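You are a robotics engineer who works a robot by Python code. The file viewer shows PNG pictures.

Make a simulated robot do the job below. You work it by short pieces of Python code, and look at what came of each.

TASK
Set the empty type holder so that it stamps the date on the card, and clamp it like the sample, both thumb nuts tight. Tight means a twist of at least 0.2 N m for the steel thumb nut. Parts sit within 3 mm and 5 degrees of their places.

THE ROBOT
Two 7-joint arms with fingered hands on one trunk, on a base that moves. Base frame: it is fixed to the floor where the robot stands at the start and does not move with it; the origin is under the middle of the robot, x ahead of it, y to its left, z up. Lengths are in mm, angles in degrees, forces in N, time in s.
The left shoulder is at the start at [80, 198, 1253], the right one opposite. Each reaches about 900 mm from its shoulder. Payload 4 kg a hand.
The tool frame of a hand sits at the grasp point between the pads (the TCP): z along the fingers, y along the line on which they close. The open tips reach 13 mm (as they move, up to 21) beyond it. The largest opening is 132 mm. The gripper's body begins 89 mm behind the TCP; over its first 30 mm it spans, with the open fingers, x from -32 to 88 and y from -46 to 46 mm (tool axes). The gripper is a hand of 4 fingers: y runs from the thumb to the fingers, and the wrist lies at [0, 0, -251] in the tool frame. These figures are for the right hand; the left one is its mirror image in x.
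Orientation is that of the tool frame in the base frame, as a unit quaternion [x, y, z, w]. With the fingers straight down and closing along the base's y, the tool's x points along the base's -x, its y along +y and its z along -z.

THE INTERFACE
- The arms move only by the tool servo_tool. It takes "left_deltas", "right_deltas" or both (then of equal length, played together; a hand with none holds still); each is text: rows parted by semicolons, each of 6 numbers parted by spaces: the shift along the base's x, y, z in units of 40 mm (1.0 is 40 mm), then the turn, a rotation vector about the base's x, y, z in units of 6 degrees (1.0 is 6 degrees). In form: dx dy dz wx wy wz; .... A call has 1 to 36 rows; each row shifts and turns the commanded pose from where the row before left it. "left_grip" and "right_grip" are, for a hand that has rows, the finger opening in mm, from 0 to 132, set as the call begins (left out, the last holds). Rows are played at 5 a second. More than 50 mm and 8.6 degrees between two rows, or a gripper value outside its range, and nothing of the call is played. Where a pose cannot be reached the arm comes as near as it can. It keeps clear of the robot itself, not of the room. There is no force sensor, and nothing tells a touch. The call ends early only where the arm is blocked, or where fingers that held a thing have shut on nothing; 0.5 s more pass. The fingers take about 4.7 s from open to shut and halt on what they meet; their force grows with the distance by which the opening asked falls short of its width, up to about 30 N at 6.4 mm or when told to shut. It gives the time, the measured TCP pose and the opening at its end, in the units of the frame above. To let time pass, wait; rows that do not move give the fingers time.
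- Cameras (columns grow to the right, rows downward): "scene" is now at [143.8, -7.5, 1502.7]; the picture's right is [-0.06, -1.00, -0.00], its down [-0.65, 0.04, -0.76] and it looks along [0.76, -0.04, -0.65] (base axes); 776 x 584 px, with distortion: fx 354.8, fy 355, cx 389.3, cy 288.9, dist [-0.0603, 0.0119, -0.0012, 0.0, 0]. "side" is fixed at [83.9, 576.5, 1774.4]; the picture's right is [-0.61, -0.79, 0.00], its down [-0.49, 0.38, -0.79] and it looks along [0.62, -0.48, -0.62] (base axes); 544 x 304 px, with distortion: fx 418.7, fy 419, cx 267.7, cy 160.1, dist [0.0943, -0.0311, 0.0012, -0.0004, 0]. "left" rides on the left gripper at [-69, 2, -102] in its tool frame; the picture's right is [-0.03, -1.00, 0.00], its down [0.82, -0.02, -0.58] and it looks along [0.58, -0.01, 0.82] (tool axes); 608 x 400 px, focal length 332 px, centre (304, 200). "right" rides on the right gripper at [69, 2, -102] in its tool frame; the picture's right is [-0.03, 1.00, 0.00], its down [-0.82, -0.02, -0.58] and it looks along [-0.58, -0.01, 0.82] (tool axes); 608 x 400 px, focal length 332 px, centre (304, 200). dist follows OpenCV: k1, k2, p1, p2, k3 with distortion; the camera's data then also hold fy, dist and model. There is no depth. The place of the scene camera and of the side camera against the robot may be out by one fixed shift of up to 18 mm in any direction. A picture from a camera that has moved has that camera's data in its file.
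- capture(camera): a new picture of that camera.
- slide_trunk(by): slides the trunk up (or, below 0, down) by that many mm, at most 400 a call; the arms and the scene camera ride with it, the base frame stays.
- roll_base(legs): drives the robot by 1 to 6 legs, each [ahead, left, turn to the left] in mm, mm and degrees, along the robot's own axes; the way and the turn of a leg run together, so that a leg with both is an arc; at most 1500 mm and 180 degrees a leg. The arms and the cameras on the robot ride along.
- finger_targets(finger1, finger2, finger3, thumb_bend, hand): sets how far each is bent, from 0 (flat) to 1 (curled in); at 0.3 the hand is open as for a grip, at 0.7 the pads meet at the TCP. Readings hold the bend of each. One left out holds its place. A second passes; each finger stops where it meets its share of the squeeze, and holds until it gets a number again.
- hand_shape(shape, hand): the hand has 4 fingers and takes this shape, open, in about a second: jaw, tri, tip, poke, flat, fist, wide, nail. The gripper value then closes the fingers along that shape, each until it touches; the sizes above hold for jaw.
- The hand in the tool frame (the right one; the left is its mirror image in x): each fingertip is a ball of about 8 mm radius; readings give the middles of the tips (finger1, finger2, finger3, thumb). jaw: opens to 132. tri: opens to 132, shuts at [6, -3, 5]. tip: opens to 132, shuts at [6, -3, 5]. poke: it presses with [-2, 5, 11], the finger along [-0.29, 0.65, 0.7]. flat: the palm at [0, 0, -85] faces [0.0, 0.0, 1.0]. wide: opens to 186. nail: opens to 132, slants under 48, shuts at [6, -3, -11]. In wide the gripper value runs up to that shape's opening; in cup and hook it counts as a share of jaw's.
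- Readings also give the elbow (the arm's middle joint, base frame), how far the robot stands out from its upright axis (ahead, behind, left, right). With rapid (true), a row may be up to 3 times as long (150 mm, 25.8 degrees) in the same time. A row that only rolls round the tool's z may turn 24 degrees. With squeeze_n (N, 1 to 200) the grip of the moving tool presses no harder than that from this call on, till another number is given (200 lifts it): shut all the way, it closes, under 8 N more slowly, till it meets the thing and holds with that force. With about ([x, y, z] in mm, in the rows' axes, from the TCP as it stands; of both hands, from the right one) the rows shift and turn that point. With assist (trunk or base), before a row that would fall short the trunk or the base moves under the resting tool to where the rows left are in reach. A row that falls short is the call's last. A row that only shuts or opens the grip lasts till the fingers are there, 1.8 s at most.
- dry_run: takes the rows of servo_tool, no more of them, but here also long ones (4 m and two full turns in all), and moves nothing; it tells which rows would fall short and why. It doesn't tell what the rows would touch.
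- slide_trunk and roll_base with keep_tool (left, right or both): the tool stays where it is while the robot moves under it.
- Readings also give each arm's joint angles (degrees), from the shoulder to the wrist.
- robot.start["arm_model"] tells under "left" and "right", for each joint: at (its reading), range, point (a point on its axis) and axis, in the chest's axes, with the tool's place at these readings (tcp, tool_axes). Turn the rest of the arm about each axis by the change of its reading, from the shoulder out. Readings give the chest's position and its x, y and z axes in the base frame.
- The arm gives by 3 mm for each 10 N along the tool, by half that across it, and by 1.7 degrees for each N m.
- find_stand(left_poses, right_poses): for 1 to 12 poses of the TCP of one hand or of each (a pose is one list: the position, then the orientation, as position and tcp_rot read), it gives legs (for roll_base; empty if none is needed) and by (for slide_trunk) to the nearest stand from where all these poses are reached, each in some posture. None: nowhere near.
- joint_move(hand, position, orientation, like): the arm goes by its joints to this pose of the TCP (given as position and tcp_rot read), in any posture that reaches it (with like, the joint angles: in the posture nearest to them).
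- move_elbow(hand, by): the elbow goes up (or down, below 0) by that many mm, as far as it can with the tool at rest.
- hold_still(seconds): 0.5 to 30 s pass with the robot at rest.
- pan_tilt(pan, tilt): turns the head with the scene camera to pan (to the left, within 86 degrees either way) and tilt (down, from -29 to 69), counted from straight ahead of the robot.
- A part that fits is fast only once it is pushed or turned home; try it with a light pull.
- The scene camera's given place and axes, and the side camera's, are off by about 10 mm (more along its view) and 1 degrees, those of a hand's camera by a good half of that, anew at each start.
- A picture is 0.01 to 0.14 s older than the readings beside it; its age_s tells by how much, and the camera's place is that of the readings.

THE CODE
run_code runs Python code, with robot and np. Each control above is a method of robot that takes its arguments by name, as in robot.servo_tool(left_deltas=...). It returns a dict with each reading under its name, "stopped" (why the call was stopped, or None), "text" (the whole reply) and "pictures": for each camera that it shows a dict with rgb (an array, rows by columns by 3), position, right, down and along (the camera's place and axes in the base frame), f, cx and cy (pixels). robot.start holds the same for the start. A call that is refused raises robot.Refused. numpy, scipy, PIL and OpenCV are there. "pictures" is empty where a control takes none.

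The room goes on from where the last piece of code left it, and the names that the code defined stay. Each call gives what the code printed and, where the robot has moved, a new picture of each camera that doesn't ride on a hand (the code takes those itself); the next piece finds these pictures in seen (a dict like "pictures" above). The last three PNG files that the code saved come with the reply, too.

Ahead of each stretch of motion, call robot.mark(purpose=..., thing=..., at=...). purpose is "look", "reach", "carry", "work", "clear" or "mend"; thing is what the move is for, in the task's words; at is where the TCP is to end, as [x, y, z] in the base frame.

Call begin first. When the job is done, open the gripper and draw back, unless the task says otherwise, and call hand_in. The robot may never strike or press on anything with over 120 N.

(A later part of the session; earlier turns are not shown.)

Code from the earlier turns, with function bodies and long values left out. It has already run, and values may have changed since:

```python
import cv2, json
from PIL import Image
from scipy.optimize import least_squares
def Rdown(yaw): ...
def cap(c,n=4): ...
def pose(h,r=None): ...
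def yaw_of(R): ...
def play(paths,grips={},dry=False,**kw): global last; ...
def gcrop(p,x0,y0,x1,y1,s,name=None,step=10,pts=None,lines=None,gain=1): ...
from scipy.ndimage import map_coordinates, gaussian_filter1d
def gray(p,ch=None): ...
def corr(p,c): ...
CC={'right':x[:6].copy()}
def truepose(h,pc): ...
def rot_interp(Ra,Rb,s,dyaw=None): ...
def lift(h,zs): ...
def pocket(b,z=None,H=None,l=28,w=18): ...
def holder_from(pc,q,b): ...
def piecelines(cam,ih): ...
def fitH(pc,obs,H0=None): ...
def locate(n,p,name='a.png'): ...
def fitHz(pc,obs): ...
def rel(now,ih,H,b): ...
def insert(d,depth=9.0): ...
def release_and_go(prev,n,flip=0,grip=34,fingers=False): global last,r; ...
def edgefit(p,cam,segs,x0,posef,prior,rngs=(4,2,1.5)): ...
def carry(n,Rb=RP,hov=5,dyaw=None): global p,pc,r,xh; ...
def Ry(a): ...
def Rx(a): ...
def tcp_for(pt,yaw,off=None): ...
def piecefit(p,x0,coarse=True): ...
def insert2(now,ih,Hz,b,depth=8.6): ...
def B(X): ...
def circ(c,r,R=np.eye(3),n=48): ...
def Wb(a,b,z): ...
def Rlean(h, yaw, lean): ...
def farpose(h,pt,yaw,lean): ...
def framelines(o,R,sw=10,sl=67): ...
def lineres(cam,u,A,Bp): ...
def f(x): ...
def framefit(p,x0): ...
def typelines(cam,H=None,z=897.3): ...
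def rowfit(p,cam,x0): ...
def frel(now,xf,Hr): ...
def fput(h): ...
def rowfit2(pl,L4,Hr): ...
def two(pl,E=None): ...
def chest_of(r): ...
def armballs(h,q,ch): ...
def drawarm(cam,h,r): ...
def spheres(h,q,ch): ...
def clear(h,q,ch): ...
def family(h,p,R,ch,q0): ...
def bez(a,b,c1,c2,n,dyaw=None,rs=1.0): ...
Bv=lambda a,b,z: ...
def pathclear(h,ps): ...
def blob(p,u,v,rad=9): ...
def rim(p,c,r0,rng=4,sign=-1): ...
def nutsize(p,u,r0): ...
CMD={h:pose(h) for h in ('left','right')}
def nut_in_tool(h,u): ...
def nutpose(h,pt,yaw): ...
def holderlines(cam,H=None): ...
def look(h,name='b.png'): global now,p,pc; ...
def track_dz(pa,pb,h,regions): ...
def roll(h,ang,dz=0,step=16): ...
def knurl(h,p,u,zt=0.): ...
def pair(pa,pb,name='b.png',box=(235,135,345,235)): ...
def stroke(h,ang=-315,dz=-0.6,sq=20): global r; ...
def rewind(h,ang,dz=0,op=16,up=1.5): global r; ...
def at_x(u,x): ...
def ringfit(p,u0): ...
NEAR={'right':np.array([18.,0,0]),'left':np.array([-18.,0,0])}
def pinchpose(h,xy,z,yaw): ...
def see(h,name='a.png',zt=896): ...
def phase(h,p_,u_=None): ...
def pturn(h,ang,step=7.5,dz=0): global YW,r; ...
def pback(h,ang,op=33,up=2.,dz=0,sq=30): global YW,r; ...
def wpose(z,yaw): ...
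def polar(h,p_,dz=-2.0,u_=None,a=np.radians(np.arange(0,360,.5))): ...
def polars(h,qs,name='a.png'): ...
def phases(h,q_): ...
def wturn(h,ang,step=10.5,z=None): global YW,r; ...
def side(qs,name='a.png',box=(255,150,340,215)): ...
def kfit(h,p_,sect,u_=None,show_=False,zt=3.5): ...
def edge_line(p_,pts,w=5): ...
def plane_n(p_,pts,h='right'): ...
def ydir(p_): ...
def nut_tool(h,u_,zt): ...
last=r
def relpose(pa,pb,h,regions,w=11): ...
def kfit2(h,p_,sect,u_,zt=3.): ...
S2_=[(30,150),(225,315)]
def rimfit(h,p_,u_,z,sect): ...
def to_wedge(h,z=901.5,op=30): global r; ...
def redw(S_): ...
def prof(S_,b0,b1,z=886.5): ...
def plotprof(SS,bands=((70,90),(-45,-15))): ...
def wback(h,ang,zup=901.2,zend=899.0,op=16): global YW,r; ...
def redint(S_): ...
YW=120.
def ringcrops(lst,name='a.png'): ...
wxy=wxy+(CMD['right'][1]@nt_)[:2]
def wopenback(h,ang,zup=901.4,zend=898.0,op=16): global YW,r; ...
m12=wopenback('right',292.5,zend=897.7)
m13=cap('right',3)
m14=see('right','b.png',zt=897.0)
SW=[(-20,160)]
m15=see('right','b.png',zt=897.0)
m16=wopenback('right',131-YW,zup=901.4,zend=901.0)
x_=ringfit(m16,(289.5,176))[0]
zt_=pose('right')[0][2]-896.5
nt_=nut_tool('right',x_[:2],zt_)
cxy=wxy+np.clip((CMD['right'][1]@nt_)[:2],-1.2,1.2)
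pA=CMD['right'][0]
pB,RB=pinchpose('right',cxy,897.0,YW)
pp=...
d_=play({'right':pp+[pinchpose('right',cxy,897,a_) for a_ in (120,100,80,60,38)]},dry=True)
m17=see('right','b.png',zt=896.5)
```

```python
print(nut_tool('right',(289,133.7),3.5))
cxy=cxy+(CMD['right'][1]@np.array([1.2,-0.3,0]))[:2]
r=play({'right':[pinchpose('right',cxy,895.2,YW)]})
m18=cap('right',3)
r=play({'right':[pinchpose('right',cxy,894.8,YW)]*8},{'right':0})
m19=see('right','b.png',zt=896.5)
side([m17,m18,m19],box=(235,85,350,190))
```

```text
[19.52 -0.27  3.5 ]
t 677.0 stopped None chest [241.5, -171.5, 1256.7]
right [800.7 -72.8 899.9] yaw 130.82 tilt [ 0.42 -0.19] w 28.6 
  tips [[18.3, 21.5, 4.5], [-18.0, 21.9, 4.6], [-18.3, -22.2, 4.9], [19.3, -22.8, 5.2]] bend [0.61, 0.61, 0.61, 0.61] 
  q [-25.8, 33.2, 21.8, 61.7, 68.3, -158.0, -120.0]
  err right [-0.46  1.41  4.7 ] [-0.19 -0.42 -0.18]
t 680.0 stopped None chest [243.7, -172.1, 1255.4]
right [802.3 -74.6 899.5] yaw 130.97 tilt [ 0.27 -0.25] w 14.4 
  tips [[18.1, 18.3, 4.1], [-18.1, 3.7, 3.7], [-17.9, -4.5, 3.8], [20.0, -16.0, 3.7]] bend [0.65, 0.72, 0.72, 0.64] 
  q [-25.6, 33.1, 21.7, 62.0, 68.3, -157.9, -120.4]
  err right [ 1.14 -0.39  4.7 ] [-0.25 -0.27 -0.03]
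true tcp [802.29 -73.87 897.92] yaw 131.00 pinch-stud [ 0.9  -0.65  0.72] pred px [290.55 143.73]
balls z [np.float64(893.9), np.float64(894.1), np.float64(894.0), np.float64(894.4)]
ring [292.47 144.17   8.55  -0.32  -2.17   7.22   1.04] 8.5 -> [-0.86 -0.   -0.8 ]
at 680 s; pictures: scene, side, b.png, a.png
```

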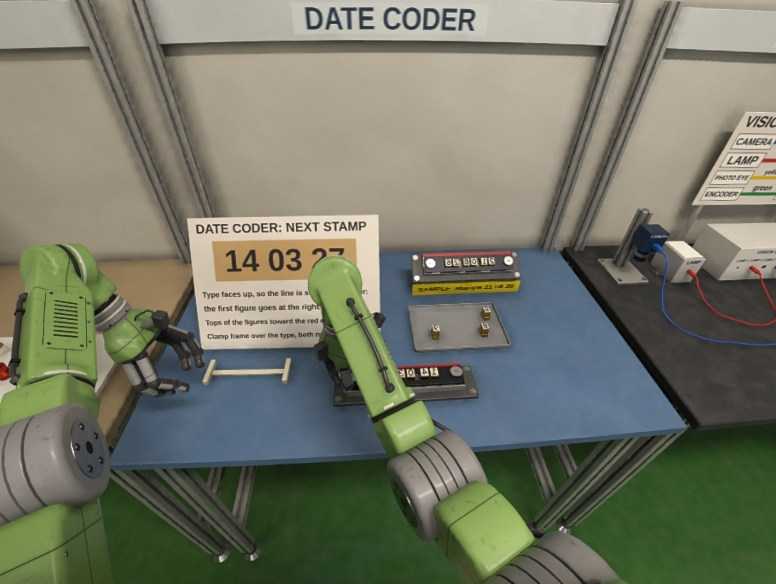

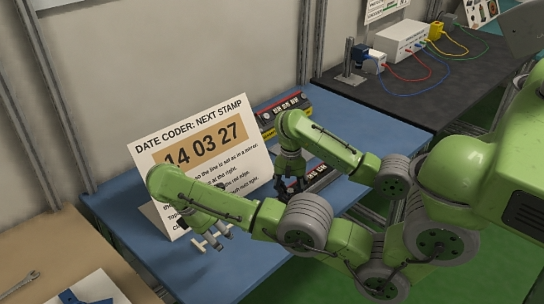

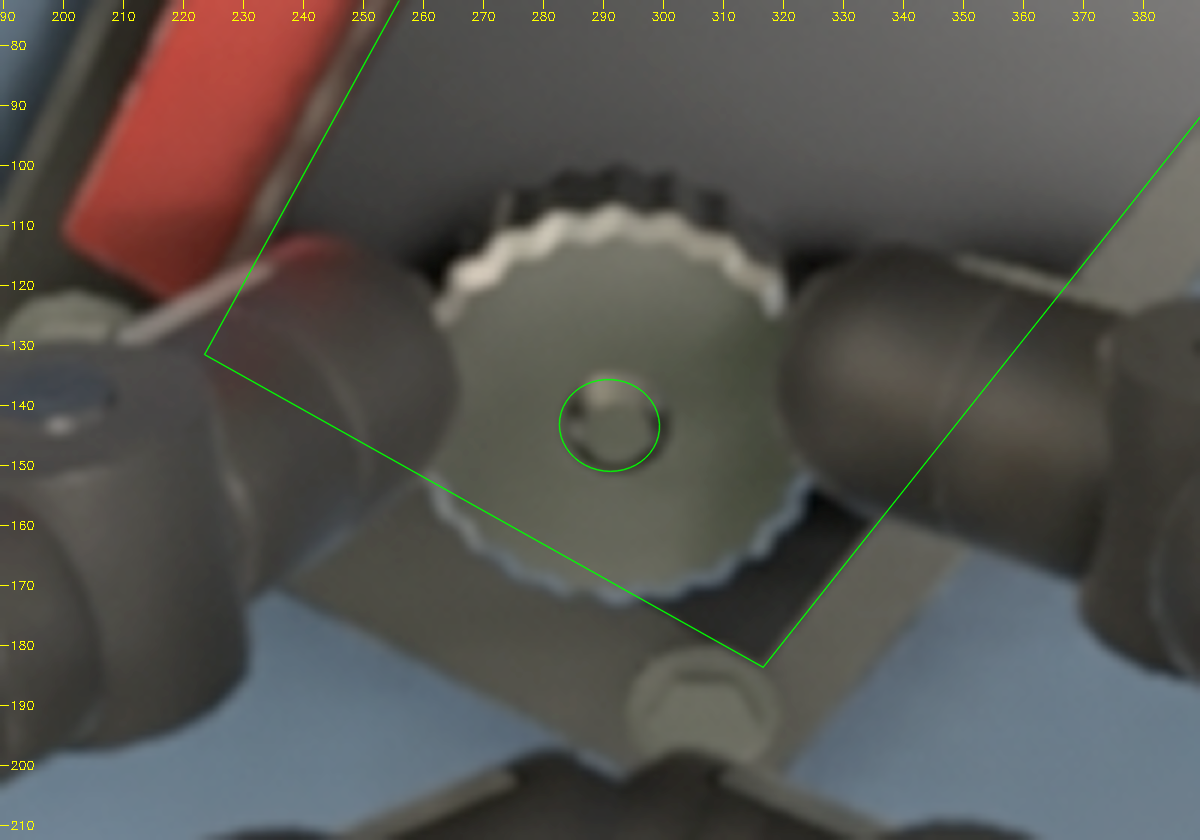

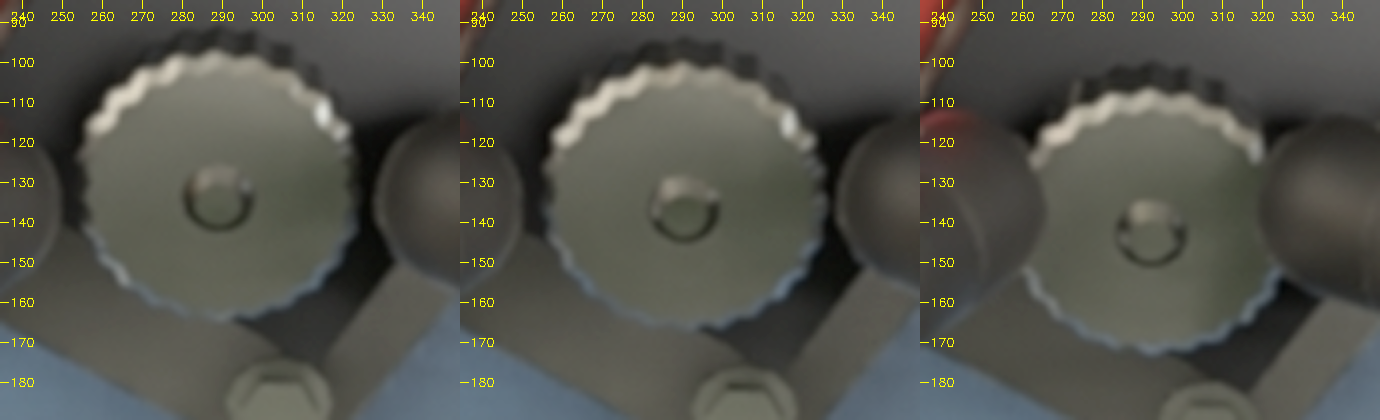

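```python
import inspect
robot.mark(purpose='work',thing='left thumb nut',at=[float(v) for v in pinchpose('right',cxy,894.8,60)[0]])
pturn('right',-22,6)
m20=cap('right',3)
print(YW,last['right_fingertips'])
side([m19,m20],'a.png',(235,85,350,190))
```

```text
t 681.2 stopped None chest [243.6, -172.6, 1255.4]
right [808.3 -71.  898.7] yaw 109.38 tilt [ 0.27 -0.61] w 14.4 
  tips [[18.1, 18.3, 4.1], [-18.1, 3.7, 3.7], [-17.9, -4.5, 3.8], [20.0, -16.0, 3.7]] bend [0.65, 0.72, 0.72, 0.64] 
  q [-25.7, 33.6, 24.1, 57.4, 64.1, -153.4, -102.8]
  err right [ 1.19 -0.23  3.9 ] [-0.61 -0.27  0.38]
109.0 [[18.1, 18.3, 4.1], [-18.1, 3.7, 3.7], [-17.9, -4.5, 3.8], [20.0, -16.0, 3.7]]
at 681 s; pictures: scene, side, a.png
```

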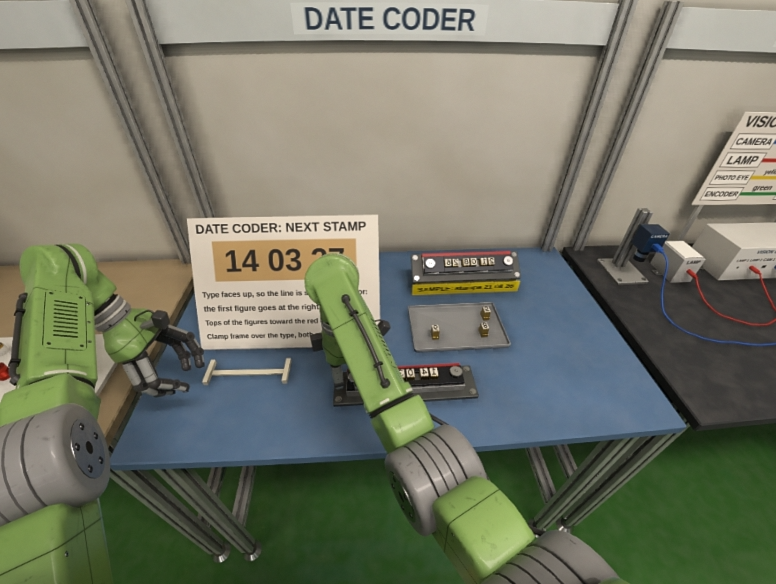

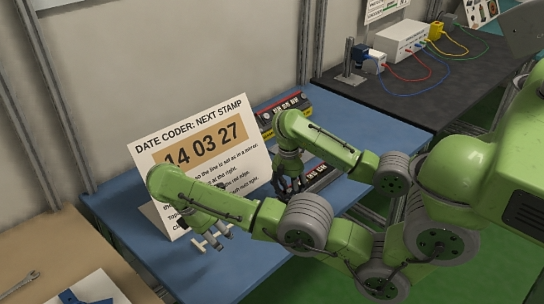

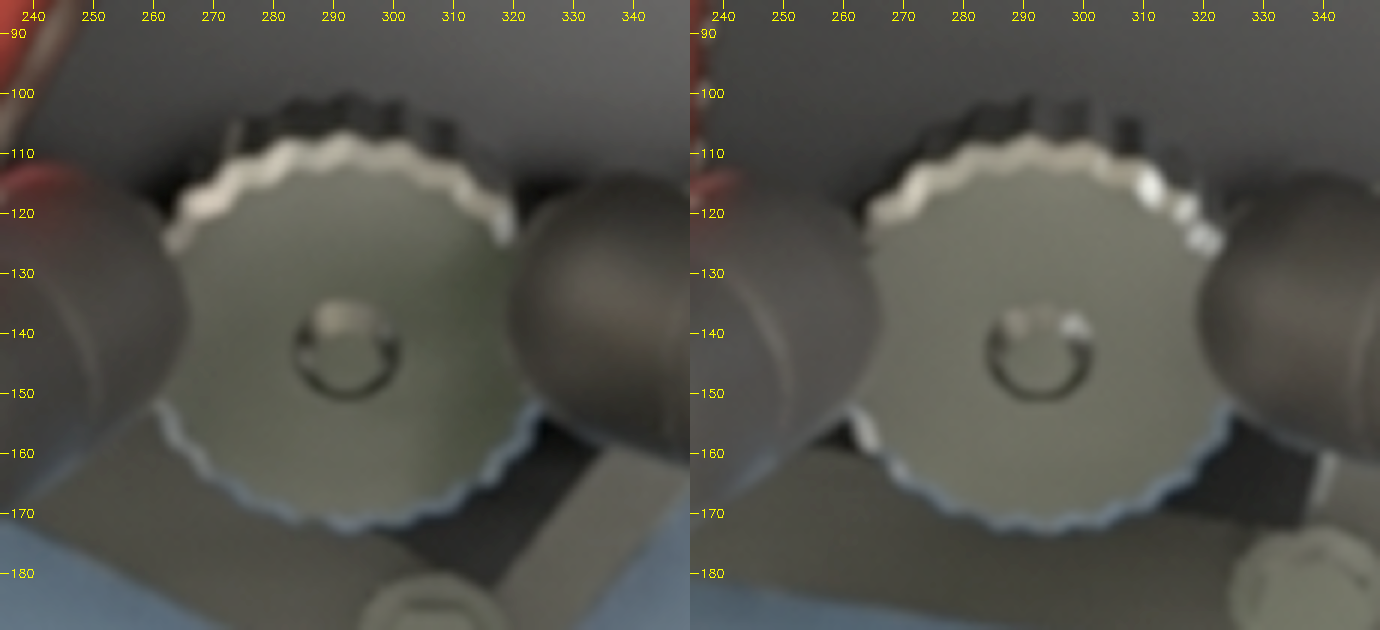

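```python
kfit2('right',m19,S2_,(292.3,143));kfit2('right',m20,S2_,(292.5,143))
pturn('right',-22,6)
m21=cap('right',3)
print(YW,last['right_fingertips'])
kfit2('right',m21,S2_,(292.5,143))
side([m19,m20,m21],'a.png',(235,85,350,190))
```

```text
yaw 131.00 hand 1.57 base 9.43 coh 0.99 d 0.04 -0.08 [1.6 1.7 1.4 2.3 2.9 1.9 1.5 1.7 1.8 1.4 1.  1.1]
yaw 109.34 hand 14.42 base 4.92 coh 0.99 d -0.04 0.08 [ 0.2 14.6 13.8 13.9 13.7 14.  14.2 14.8 14.6 14.4 14.5 14.8]
t 682.3 stopped None chest [244.7, -172.8, 1254.6]
right [815.  -70.1 900. ] yaw 87.25 tilt [-0.01 -0.32] w 14.3 
  tips [[18.1, 18.3, 4.1], [-18.1, 3.7, 3.7], [-17.9, -4.5, 3.8], [20.0, -16.0, 3.7]] bend [0.64, 0.72, 0.72, 0.64] 
  q [-25.2, 33.8, 26.8, 52.7, 60.9, -149.2, -84.4]
  err right [ 1.09 -0.28  5.2 ] [-0.32  0.01  0.25]
87.0 [[18.1, 18.3, 4.1], [-18.1, 3.7, 3.7], [-17.9, -4.5, 3.8], [20.0, -16.0, 3.7]]
yaw 87.22 hand 13.48 base 13.74 coh 0.99 d -0.08 0.12 [13.8 13.5 13.2 13.2 12.6 12.  12.3 13.8 13.9 13.7 13.7 14. ]
at 682 s; pictures: scene, side, a.png
```

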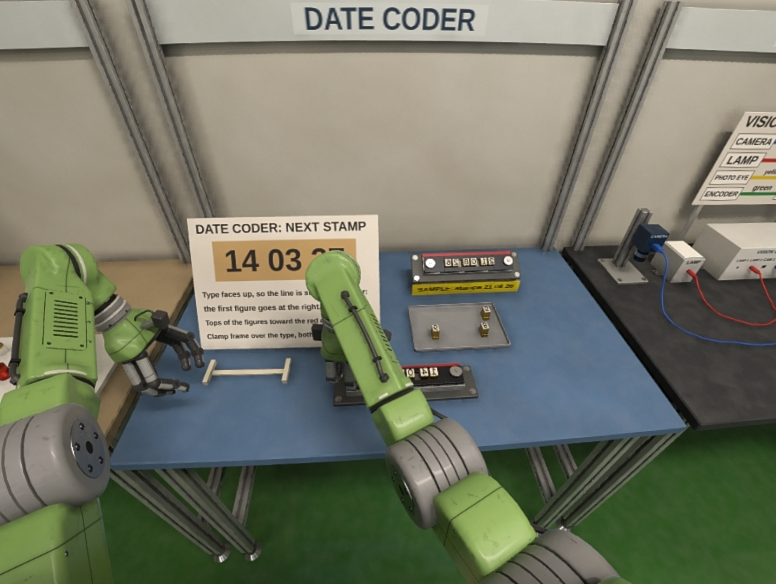

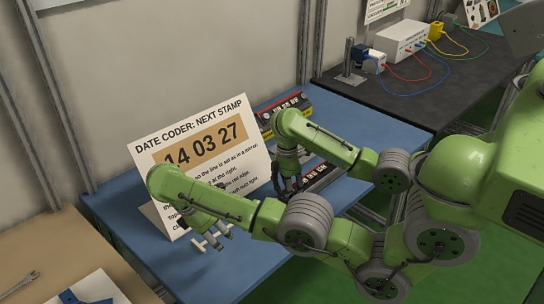

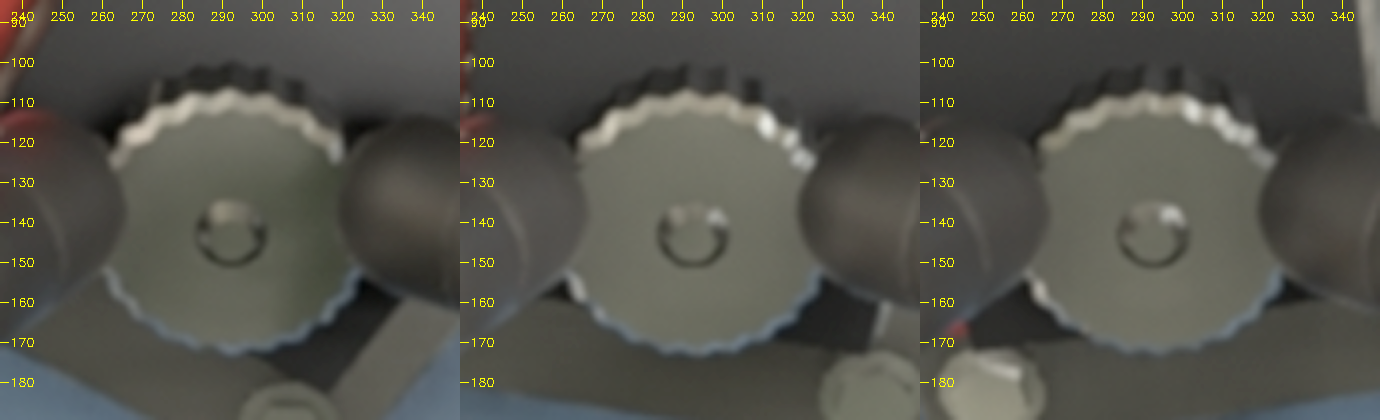

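```python
pturn('right',-22,6)
m22=cap('right',3)
print(YW,last['right_fingertips'])
kfit2('right',m22,S2_,(292.5,143))
side([m19,m21,m22],'a.png',(235,85,350,190))
```

```text
t 683.6 stopped None chest [242.5, -172.3, 1255.2]
right [819.7 -72.5 899.6] yaw 65.50 tilt [-0.07 -0.32] w 14.3 
  tips [[18.1, 18.3, 4.1], [-18.1, 3.7, 3.7], [-17.9, -4.5, 3.8], [17.2, -16.8, 3.9]] bend [0.64, 0.72, 0.72, 0.64] 
  q [-24.7, 34.0, 29.4, 48.1, 58.0, -145.6, -66.1]
  err right [-0.87 -1.02  4.8 ] [-0.32  0.07  0.5 ]
65.0 [[18.1, 18.3, 4.1], [-18.1, 3.7, 3.7], [-17.9, -4.5, 3.8], [17.2, -16.8, 3.9]]
yaw 65.41 hand 11.89 base 8.52 coh 1.00 d -0.04 0.16 [12.2 11.9 11.9 12.3 11.9 11.  11.  11.8 11.8 12.  12.3 12.4]
at 684 s; pictures: scene, side, a.png
```

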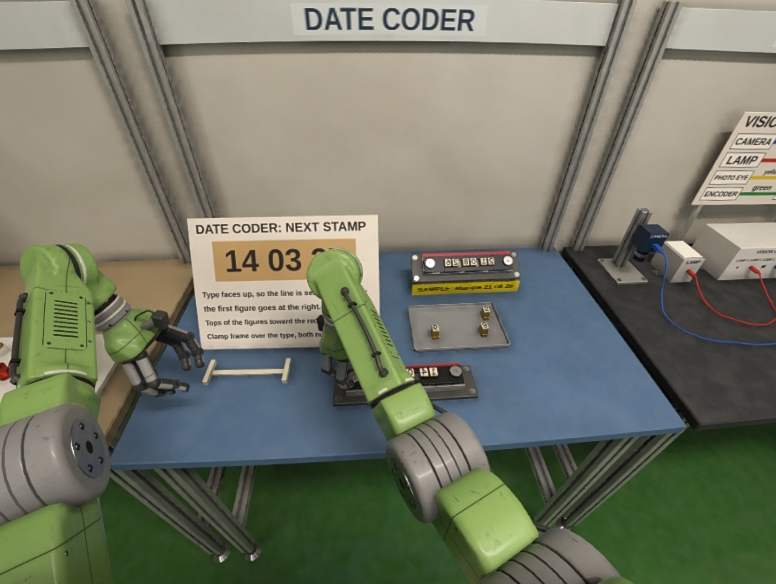

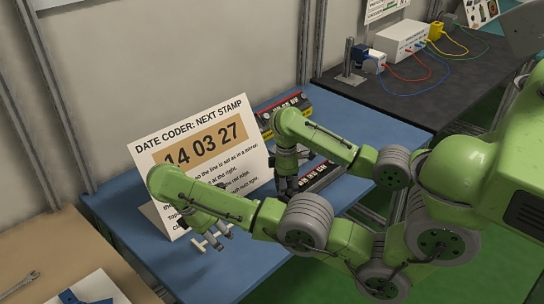

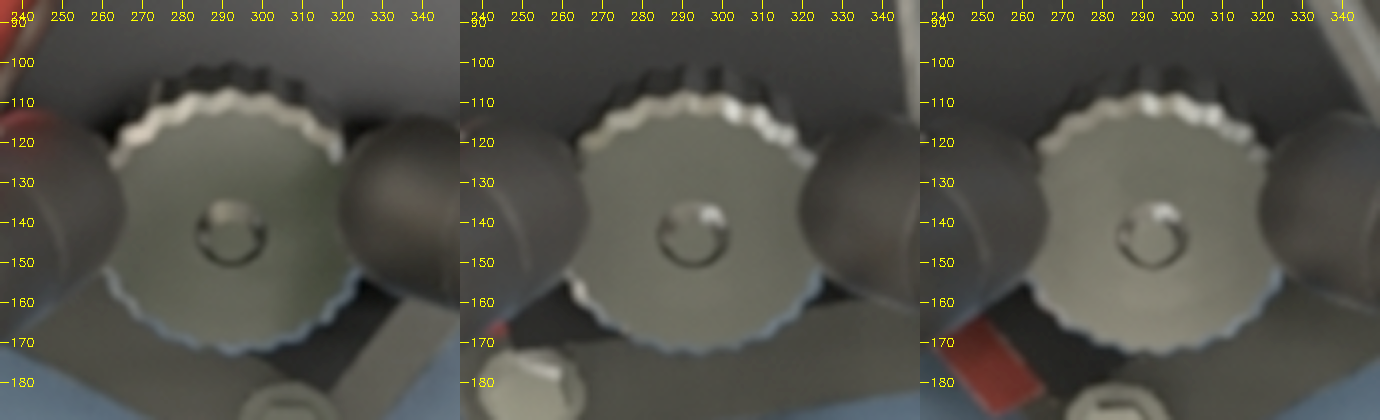

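```python
pturn('right',-20,5)
m23=cap('right',3)
print(YW,last['right_fingertips'])
kfit2('right',m23,S2_,(292.5,143))
side([m19,m22,m23],'a.png',(235,85,350,190))
Image.fromarray(m23['rgb']).resize((1216,800),Image.LANCZOS).save('b.png')
```

```text
t 684.8 stopped None chest [243.3, -173.6, 1255.2]
right [826.7 -73.1 898.7] yaw 45.54 tilt [-0.12 -0.3 ] w 14.3 
  tips [[18.1, 18.3, 4.1], [-18.1, 3.7, 3.7], [-17.9, -4.5, 3.8], [17.2, -16.8, 3.9]] bend [0.65, 0.72, 0.72, 0.64] 
  q [-24.3, 33.9, 32.2, 44.1, 55.7, -142.7, -48.9]
  err right [1.   1.96 3.9 ] [-0.3   0.12  0.54]
45.0 [[18.1, 18.3, 4.1], [-18.1, 3.7, 3.7], [-17.9, -4.5, 3.8], [17.2, -16.8, 3.9]]
yaw 45.53 hand 6.00 base 9.52 coh 0.68 d 0.60 0.60 [ 9.5 10.7 12.7 13.9  2.5  4.9  6.4 13.1 14.4 14.9  0.6  2. ]
at 685 s; pictures: scene, side, a.png, b.png
```

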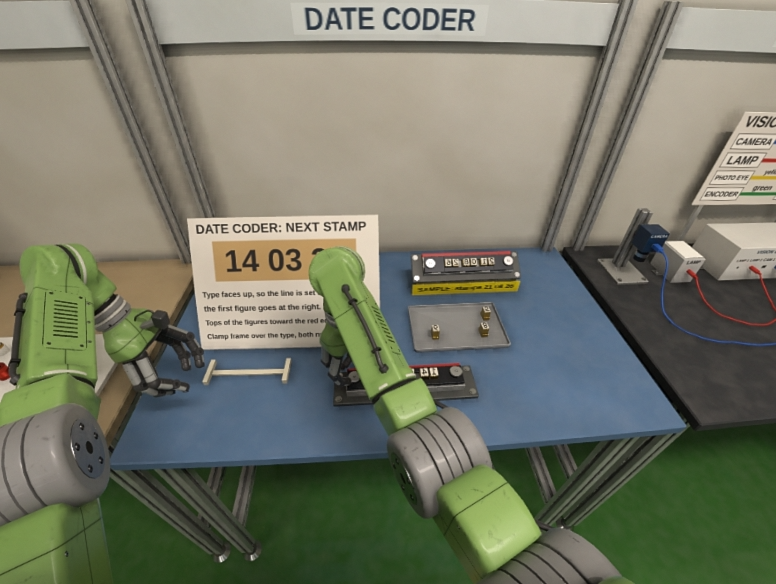

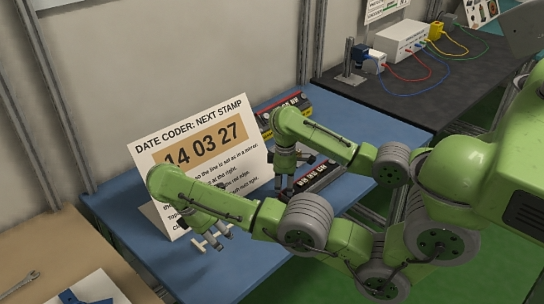

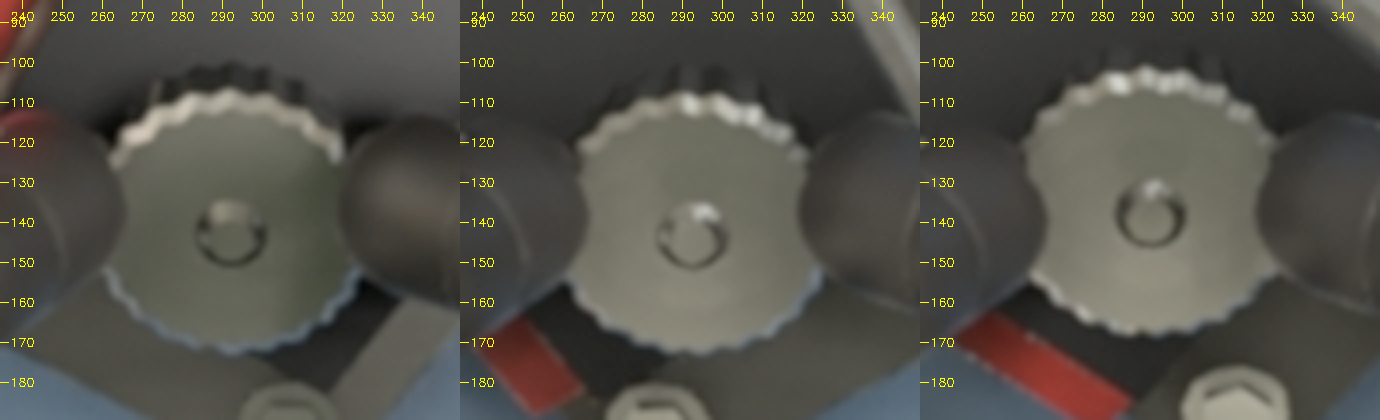

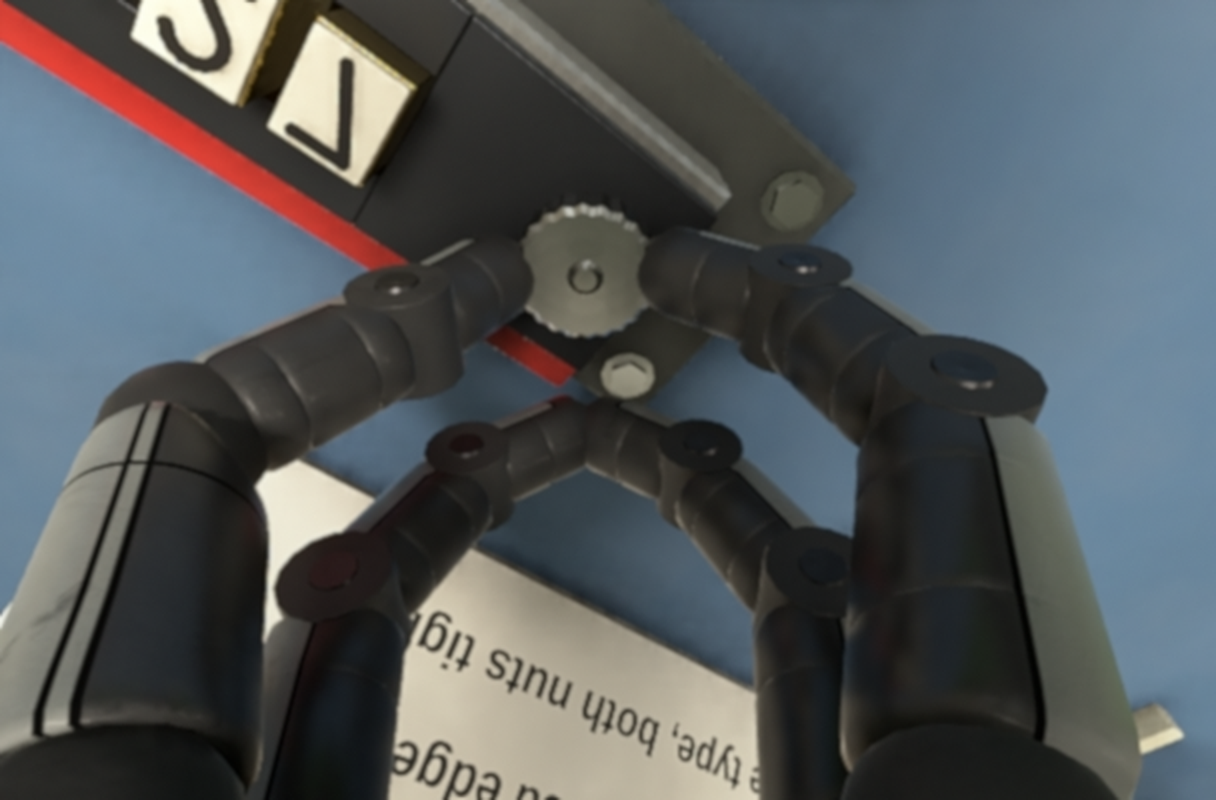

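```python
for q_,u_ in [(m19,(292.3,143)),(m20,(292.5,143)),(m21,(292.5,143)),(m22,(292.5,143)),(m23,(292.2,138.3))]:
    kfit2('right',q_,S2_,u_)
    c_=corr(q_,CC['right']);tp=truepose('right',c_);print('   ',tp[0],yaw_of(tp[1]))
print(last['text'])
```

```text
yaw 131.00 hand 1.57 base 9.43 coh 0.99 d 0.04 -0.08 [1.6 1.7 1.4 2.3 2.9 1.9 1.5 1.7 1.8 1.4 1.  1.1]
    [802.29 -73.87 897.92] 131.00259940743095
yaw 109.34 hand 14.42 base 4.92 coh 0.99 d -0.04 0.08 [ 0.2 14.6 13.8 13.9 13.7 14.  14.2 14.8 14.6 14.4 14.5 14.8]
    [807.28 -70.79 899.08] 109.34202316470407
yaw 87.22 hand 13.48 base 13.74 coh 0.99 d -0.08 0.12 [13.8 13.5 13.2 13.2 12.6 12.  12.3 13.8 13.9 13.7 13.7 14. ]
    [814.11 -70.91 899.76] 87.21536243085752
yaw 65.41 hand 11.89 base 8.52 coh 1.00 d -0.04 0.16 [12.2 11.9 11.9 12.3 11.9 11.  11.  11.8 11.8 12.  12.3 12.4]
    [820.72 -72.73 898.47] 65.4107626099389
yaw 45.53 hand 0.06 base 0.47 coh 0.99 d 0.00 -0.12 [ 0.3 14.7 14.9 13.7 14.3  1.   0.4  0.3  0.2 14.9 14.9 14.7]
    [826.07 -73.18 900.43] 45.528704571810735
clock: 684.8
left_position: [744.5, 215.2, 963.4]
left_tcp_rot: [0.709, 0.67, -0.158, 0.15]
left_gripper_width: 36.0
left_shape: jaw
left_bend: [0.59, 0.59, 0.59, 0.59]
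left_fingertips: [[-18.2, 26.6, 5.4], [18.5, 25.4, 4.8], [17.6, -25.9, 5.6], [-18.1, -25.8, 4.6]]
left_joint angles: [26.3, 24.4, 75.8, 1.4, 137.5, 153.7, 86.2]
left_elbow: [488.7, 155.1, 1167.0]
right_position: [826.7, -73.1, 898.7]
right_tcp_rot: [-0.387, 0.922, -0.002, -0.002]
right_gripper_width: 14.3
right_shape: tip
right_bend: [0.65, 0.72, 0.72, 0.64]
right_fingertips: [[18.1, 18.3, 4.1], [-18.1, 3.7, 3.7], [-17.9, -4.5, 3.8], [17.2, -16.8, 3.9]]
right_joint angles: [-24.3, 33.9, 32.2, 44.1, 55.7, -142.7, -48.9]
right_elbow: [567.0, -228.5, 1080.0]
right joints allow a turn about the tool's z of: [230.0, -130.0]
trunk travel left (down, up): [-665.0, 175.0]
robot x, y, heading: [239.5, -174.4, 6.6]
stands out: [647.0, 275.0, 493.0, 286.0]
chest position: [243.3, -173.6, 1255.2]
chest axes: [[0.9936, 0.113, -0.0031], [-0.113, 0.9936, -0.0009], [0.0029, 0.0013, 1.0]]
head pan, tilt: [-3.3, 40.2]
at 685 s; pictures: none, as the robot has not moved
```

```python
m23=cap('right',8)
r=play({'right':[CMD['right']]},{'right':27})
m24=cap('right',8)
Image.fromarray(np.vstack([m23['rgb'],m24['rgb']])).resize((1216,1600),Image.LANCZOS).save('b.png')
reg=[(175,55,897),(160,75,897),(110,25,897),(397,101,866),(314,187,866),(355,95,880),(420,95,862),(200,255,900),(300,300,900)]
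x_=relpose(m23,m24,'right',reg[:7])
print(Rdown(45).T@x_[:3])
```

```text
t 686.3 stopped None chest [242.5, -173.0, 1255.4]
right [825.1 -73.3 899.4] yaw 44.92 tilt [-0.12 -0.3 ] w 32.3 
  tips [[18.4, 24.0, 5.0], [-17.8, 20.7, 5.1], [-18.3, -20.8, 5.3], [18.0, -25.8, 5.0]] bend [0.6, 0.62, 0.62, 0.59] 
  q [-24.3, 33.3, 34.1, 42.2, 55.0, -141.6, -49.1]
  err right [-0.6   1.76  4.6 ] [-0.3   0.12 -0.08]
moved [-1.06  1.55  0.2  -0.05 -0.01 -0.48] per region [0.06 0.08 0.04 0.69 0.17 0.17 0.17]
[-0.35  1.85 -0.2 ]
at 686 s; pictures: scene, side, b.png
```

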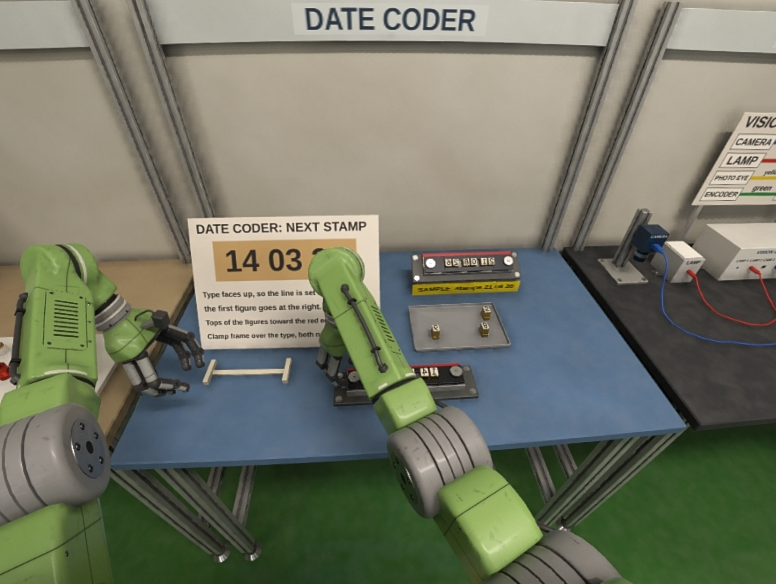

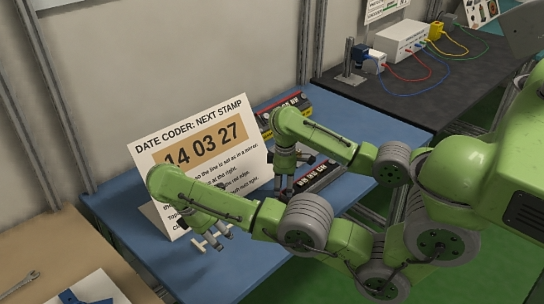

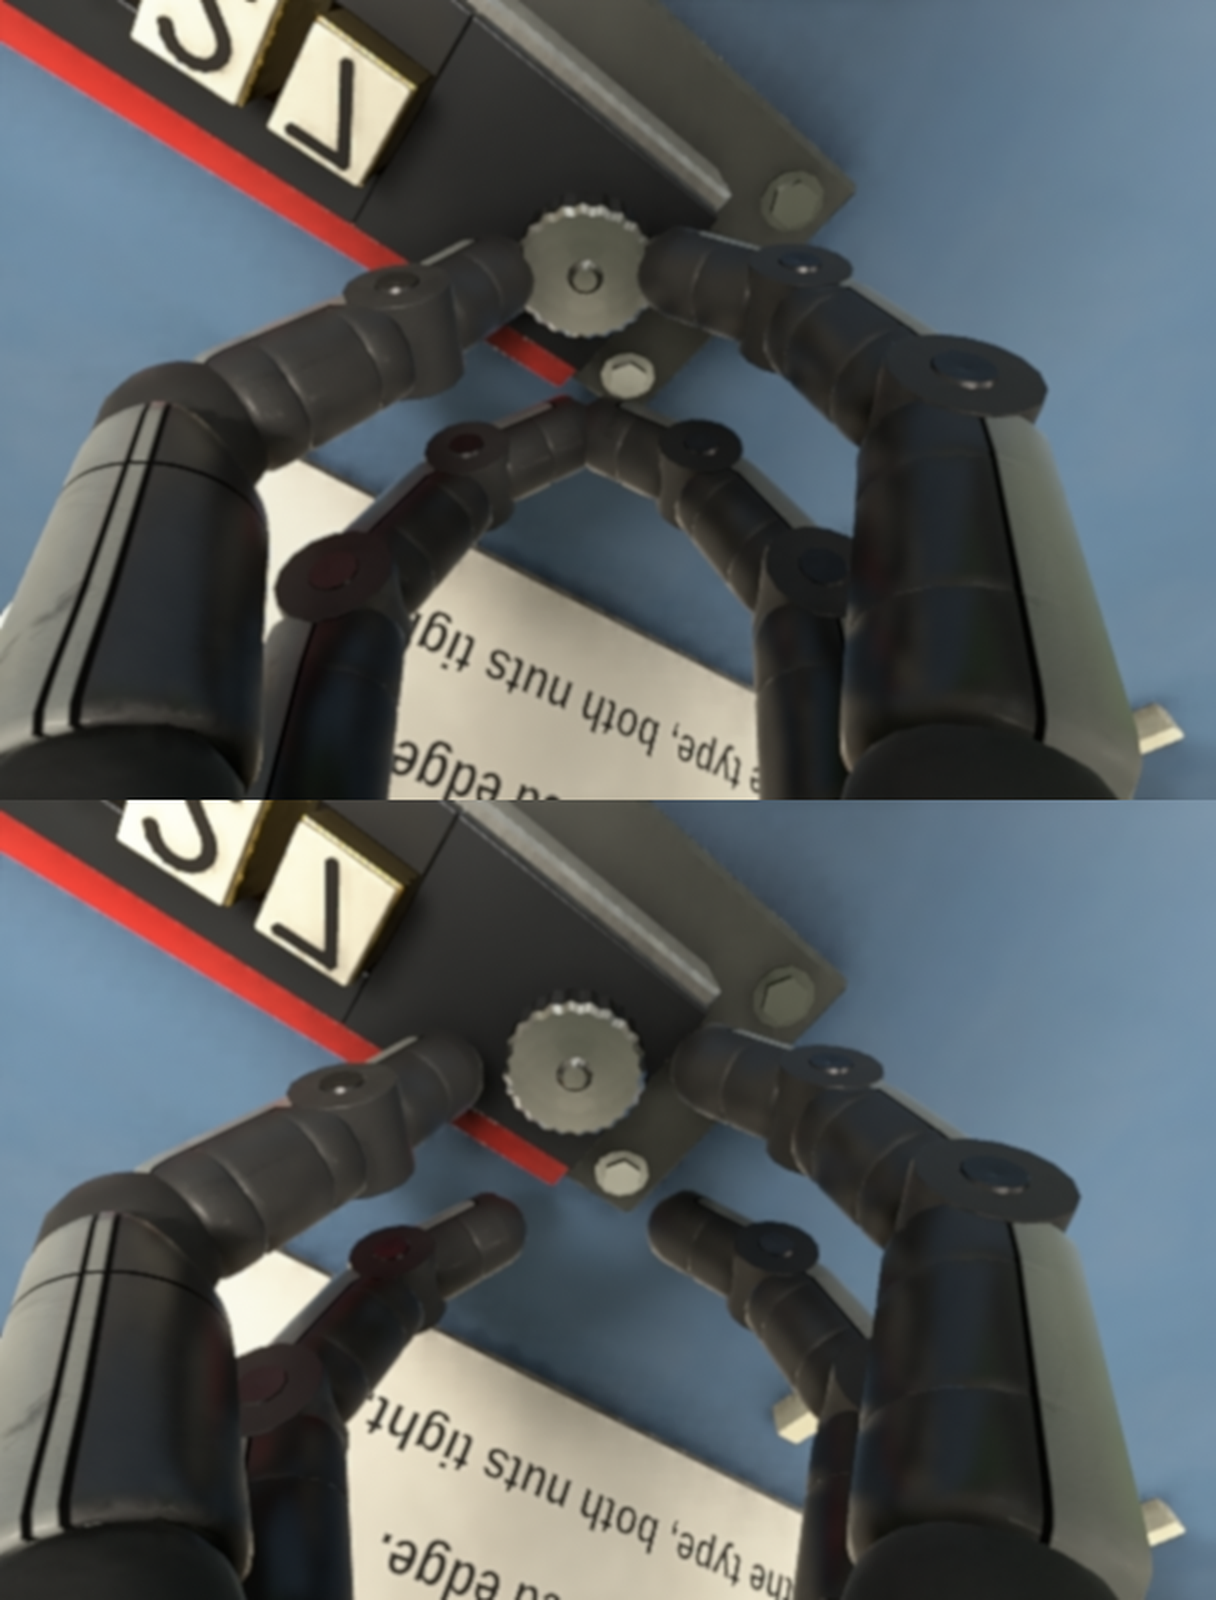

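```python
cm24=CMD['right']
h='right';ang=86;n=11;z=CMD[h][0][2]
r=play({h:[pinchpose(h,cxy,z+3.*min(1,(n-i)/2.,i/2.),YW+ang*i/n) for i in range(1,n+1)]});YW+=ang
m25=cap('right',8);cm25=CMD['right']
for q_,u_ in [(m24,(287,137.3)),(m25,(292,143)),(m19,(292.3,143)),(m23,(292.2,138.3))]:
    try:
        x_,e_=ringfit(q_,np.array(u_));print(x_[:7],e_,nut_tool('right',x_[:2],3.))
    except Exception as e: print(e)
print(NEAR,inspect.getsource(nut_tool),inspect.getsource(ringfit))
side([m24,m25,m19],'a.png',(235,85,350,190))
```

```text
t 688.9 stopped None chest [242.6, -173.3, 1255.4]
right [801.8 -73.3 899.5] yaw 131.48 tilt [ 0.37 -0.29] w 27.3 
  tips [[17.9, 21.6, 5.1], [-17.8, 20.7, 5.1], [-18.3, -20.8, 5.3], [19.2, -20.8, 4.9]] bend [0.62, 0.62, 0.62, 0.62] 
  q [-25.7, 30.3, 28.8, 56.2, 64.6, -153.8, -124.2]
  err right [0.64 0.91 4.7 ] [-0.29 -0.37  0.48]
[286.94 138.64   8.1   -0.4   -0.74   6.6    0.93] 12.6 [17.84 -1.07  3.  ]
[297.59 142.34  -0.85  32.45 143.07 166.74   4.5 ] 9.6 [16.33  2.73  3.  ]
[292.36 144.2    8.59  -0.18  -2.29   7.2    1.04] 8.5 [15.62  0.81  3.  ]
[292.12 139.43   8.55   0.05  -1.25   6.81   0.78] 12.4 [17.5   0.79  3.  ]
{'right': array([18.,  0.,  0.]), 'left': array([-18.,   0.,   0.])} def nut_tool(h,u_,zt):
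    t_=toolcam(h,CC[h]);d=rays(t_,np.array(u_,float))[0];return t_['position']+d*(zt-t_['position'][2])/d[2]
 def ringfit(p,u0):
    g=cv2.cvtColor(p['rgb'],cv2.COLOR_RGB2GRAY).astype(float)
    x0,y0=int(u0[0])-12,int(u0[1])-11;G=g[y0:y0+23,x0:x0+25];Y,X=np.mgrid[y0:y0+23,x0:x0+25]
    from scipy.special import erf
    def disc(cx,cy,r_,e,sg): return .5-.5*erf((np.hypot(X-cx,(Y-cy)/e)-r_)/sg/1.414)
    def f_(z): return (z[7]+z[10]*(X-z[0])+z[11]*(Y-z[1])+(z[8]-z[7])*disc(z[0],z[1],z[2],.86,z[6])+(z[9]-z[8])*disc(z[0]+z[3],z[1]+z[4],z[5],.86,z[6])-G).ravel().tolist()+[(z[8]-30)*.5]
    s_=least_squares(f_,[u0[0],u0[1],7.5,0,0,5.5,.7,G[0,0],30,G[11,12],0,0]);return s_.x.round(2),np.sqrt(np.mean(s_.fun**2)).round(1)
at 689 s; pictures: scene, side, a.png
```

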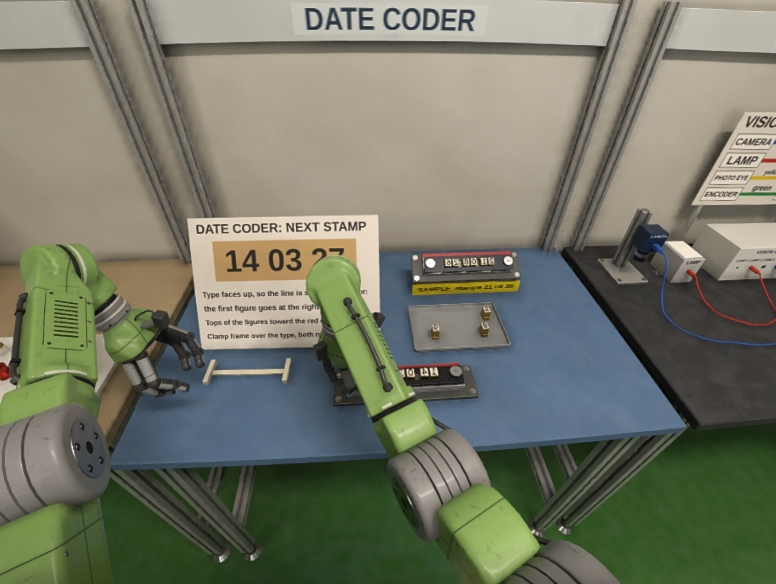

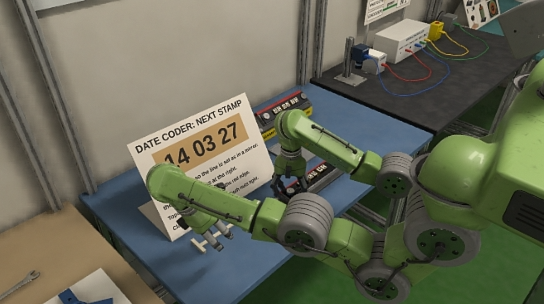

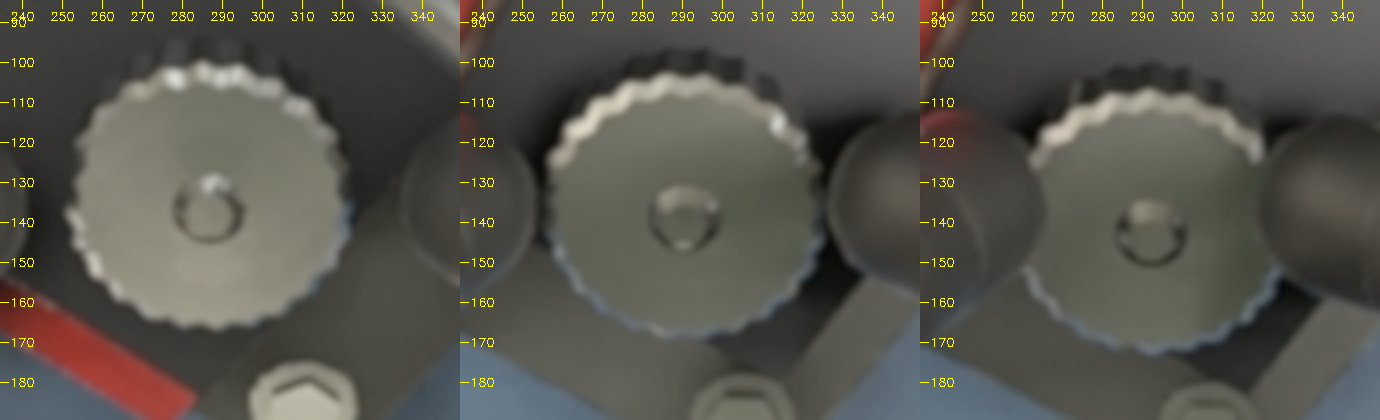

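```python
def shift2(pa,pb,u,v,w=9):
    ga=cv2.GaussianBlur(gray(pa).astype(np.float32),(0,0),.8);gb=cv2.GaussianBlur(gray(pb).astype(np.float32),(0,0),.8)
    def gm(g): 
        return np.hypot(cv2.Sobel(np.log(g+8),cv2.CV_32F,1,0),cv2.Sobel(np.log(g+8),cv2.CV_32F,0,1))**.5
    ga=gm(ga);gb=gm(gb)
    Y,X=np.mgrid[-w:w+1,-w:w+1];A=map_coordinates(ga,[Y+v,X+u],order=1,output=float);A=(A-A.mean())/A.std()
    def f_(x):
        B=map_coordinates(gb,[Y+v+x[1],X+u+x[0]],order=3,output=float);return ((B-B.mean())/B.std()-A).ravel()
    s=least_squares(f_,[.01,.01],loss='soft_l1',f_scale=.5);return s.x.round(2)
for nm in ['m20','m21','m22','m23']:
    q_=globals()[nm]
    print(nm,[shift2(m19,q_,*a_).tolist() for a_ in [(197,143,12),(400,132,12),(482,185,20),(80,205,20),(234,222,10),(350,222,10)]])
Image.fromarray(np.vstack([gcrop(q_,160,95,450,195,4,None,gain=1.6) for q_ in (m19,m21,m22,m23)])).save('a.png')
```

```text
m20 [[-0.01, 0.17], [0.35, -0.09], [-0.21, -0.01], [0.25, 0.02], [-0.18, -0.14], [-0.22, 0.12]]
m21 [[-0.23, 0.63], [0.23, -0.17], [0.18, 0.12], [0.29, 0.43], [0.13, -0.96], [-0.38, 0.14]]
m22 [[-1.12, 0.94], [0.22, -0.29], [0.17, 0.2], [0.16, 0.63], [-0.34, -0.61], [0.26, -0.22]]
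m23 [[-2.19, 1.53], [0.47, 0.1], [-0.44, 0.06], [0.08, 0.3], [-0.24, -1.1], [1.35, -0.12]]
at 689 s; pictures: a.png
```

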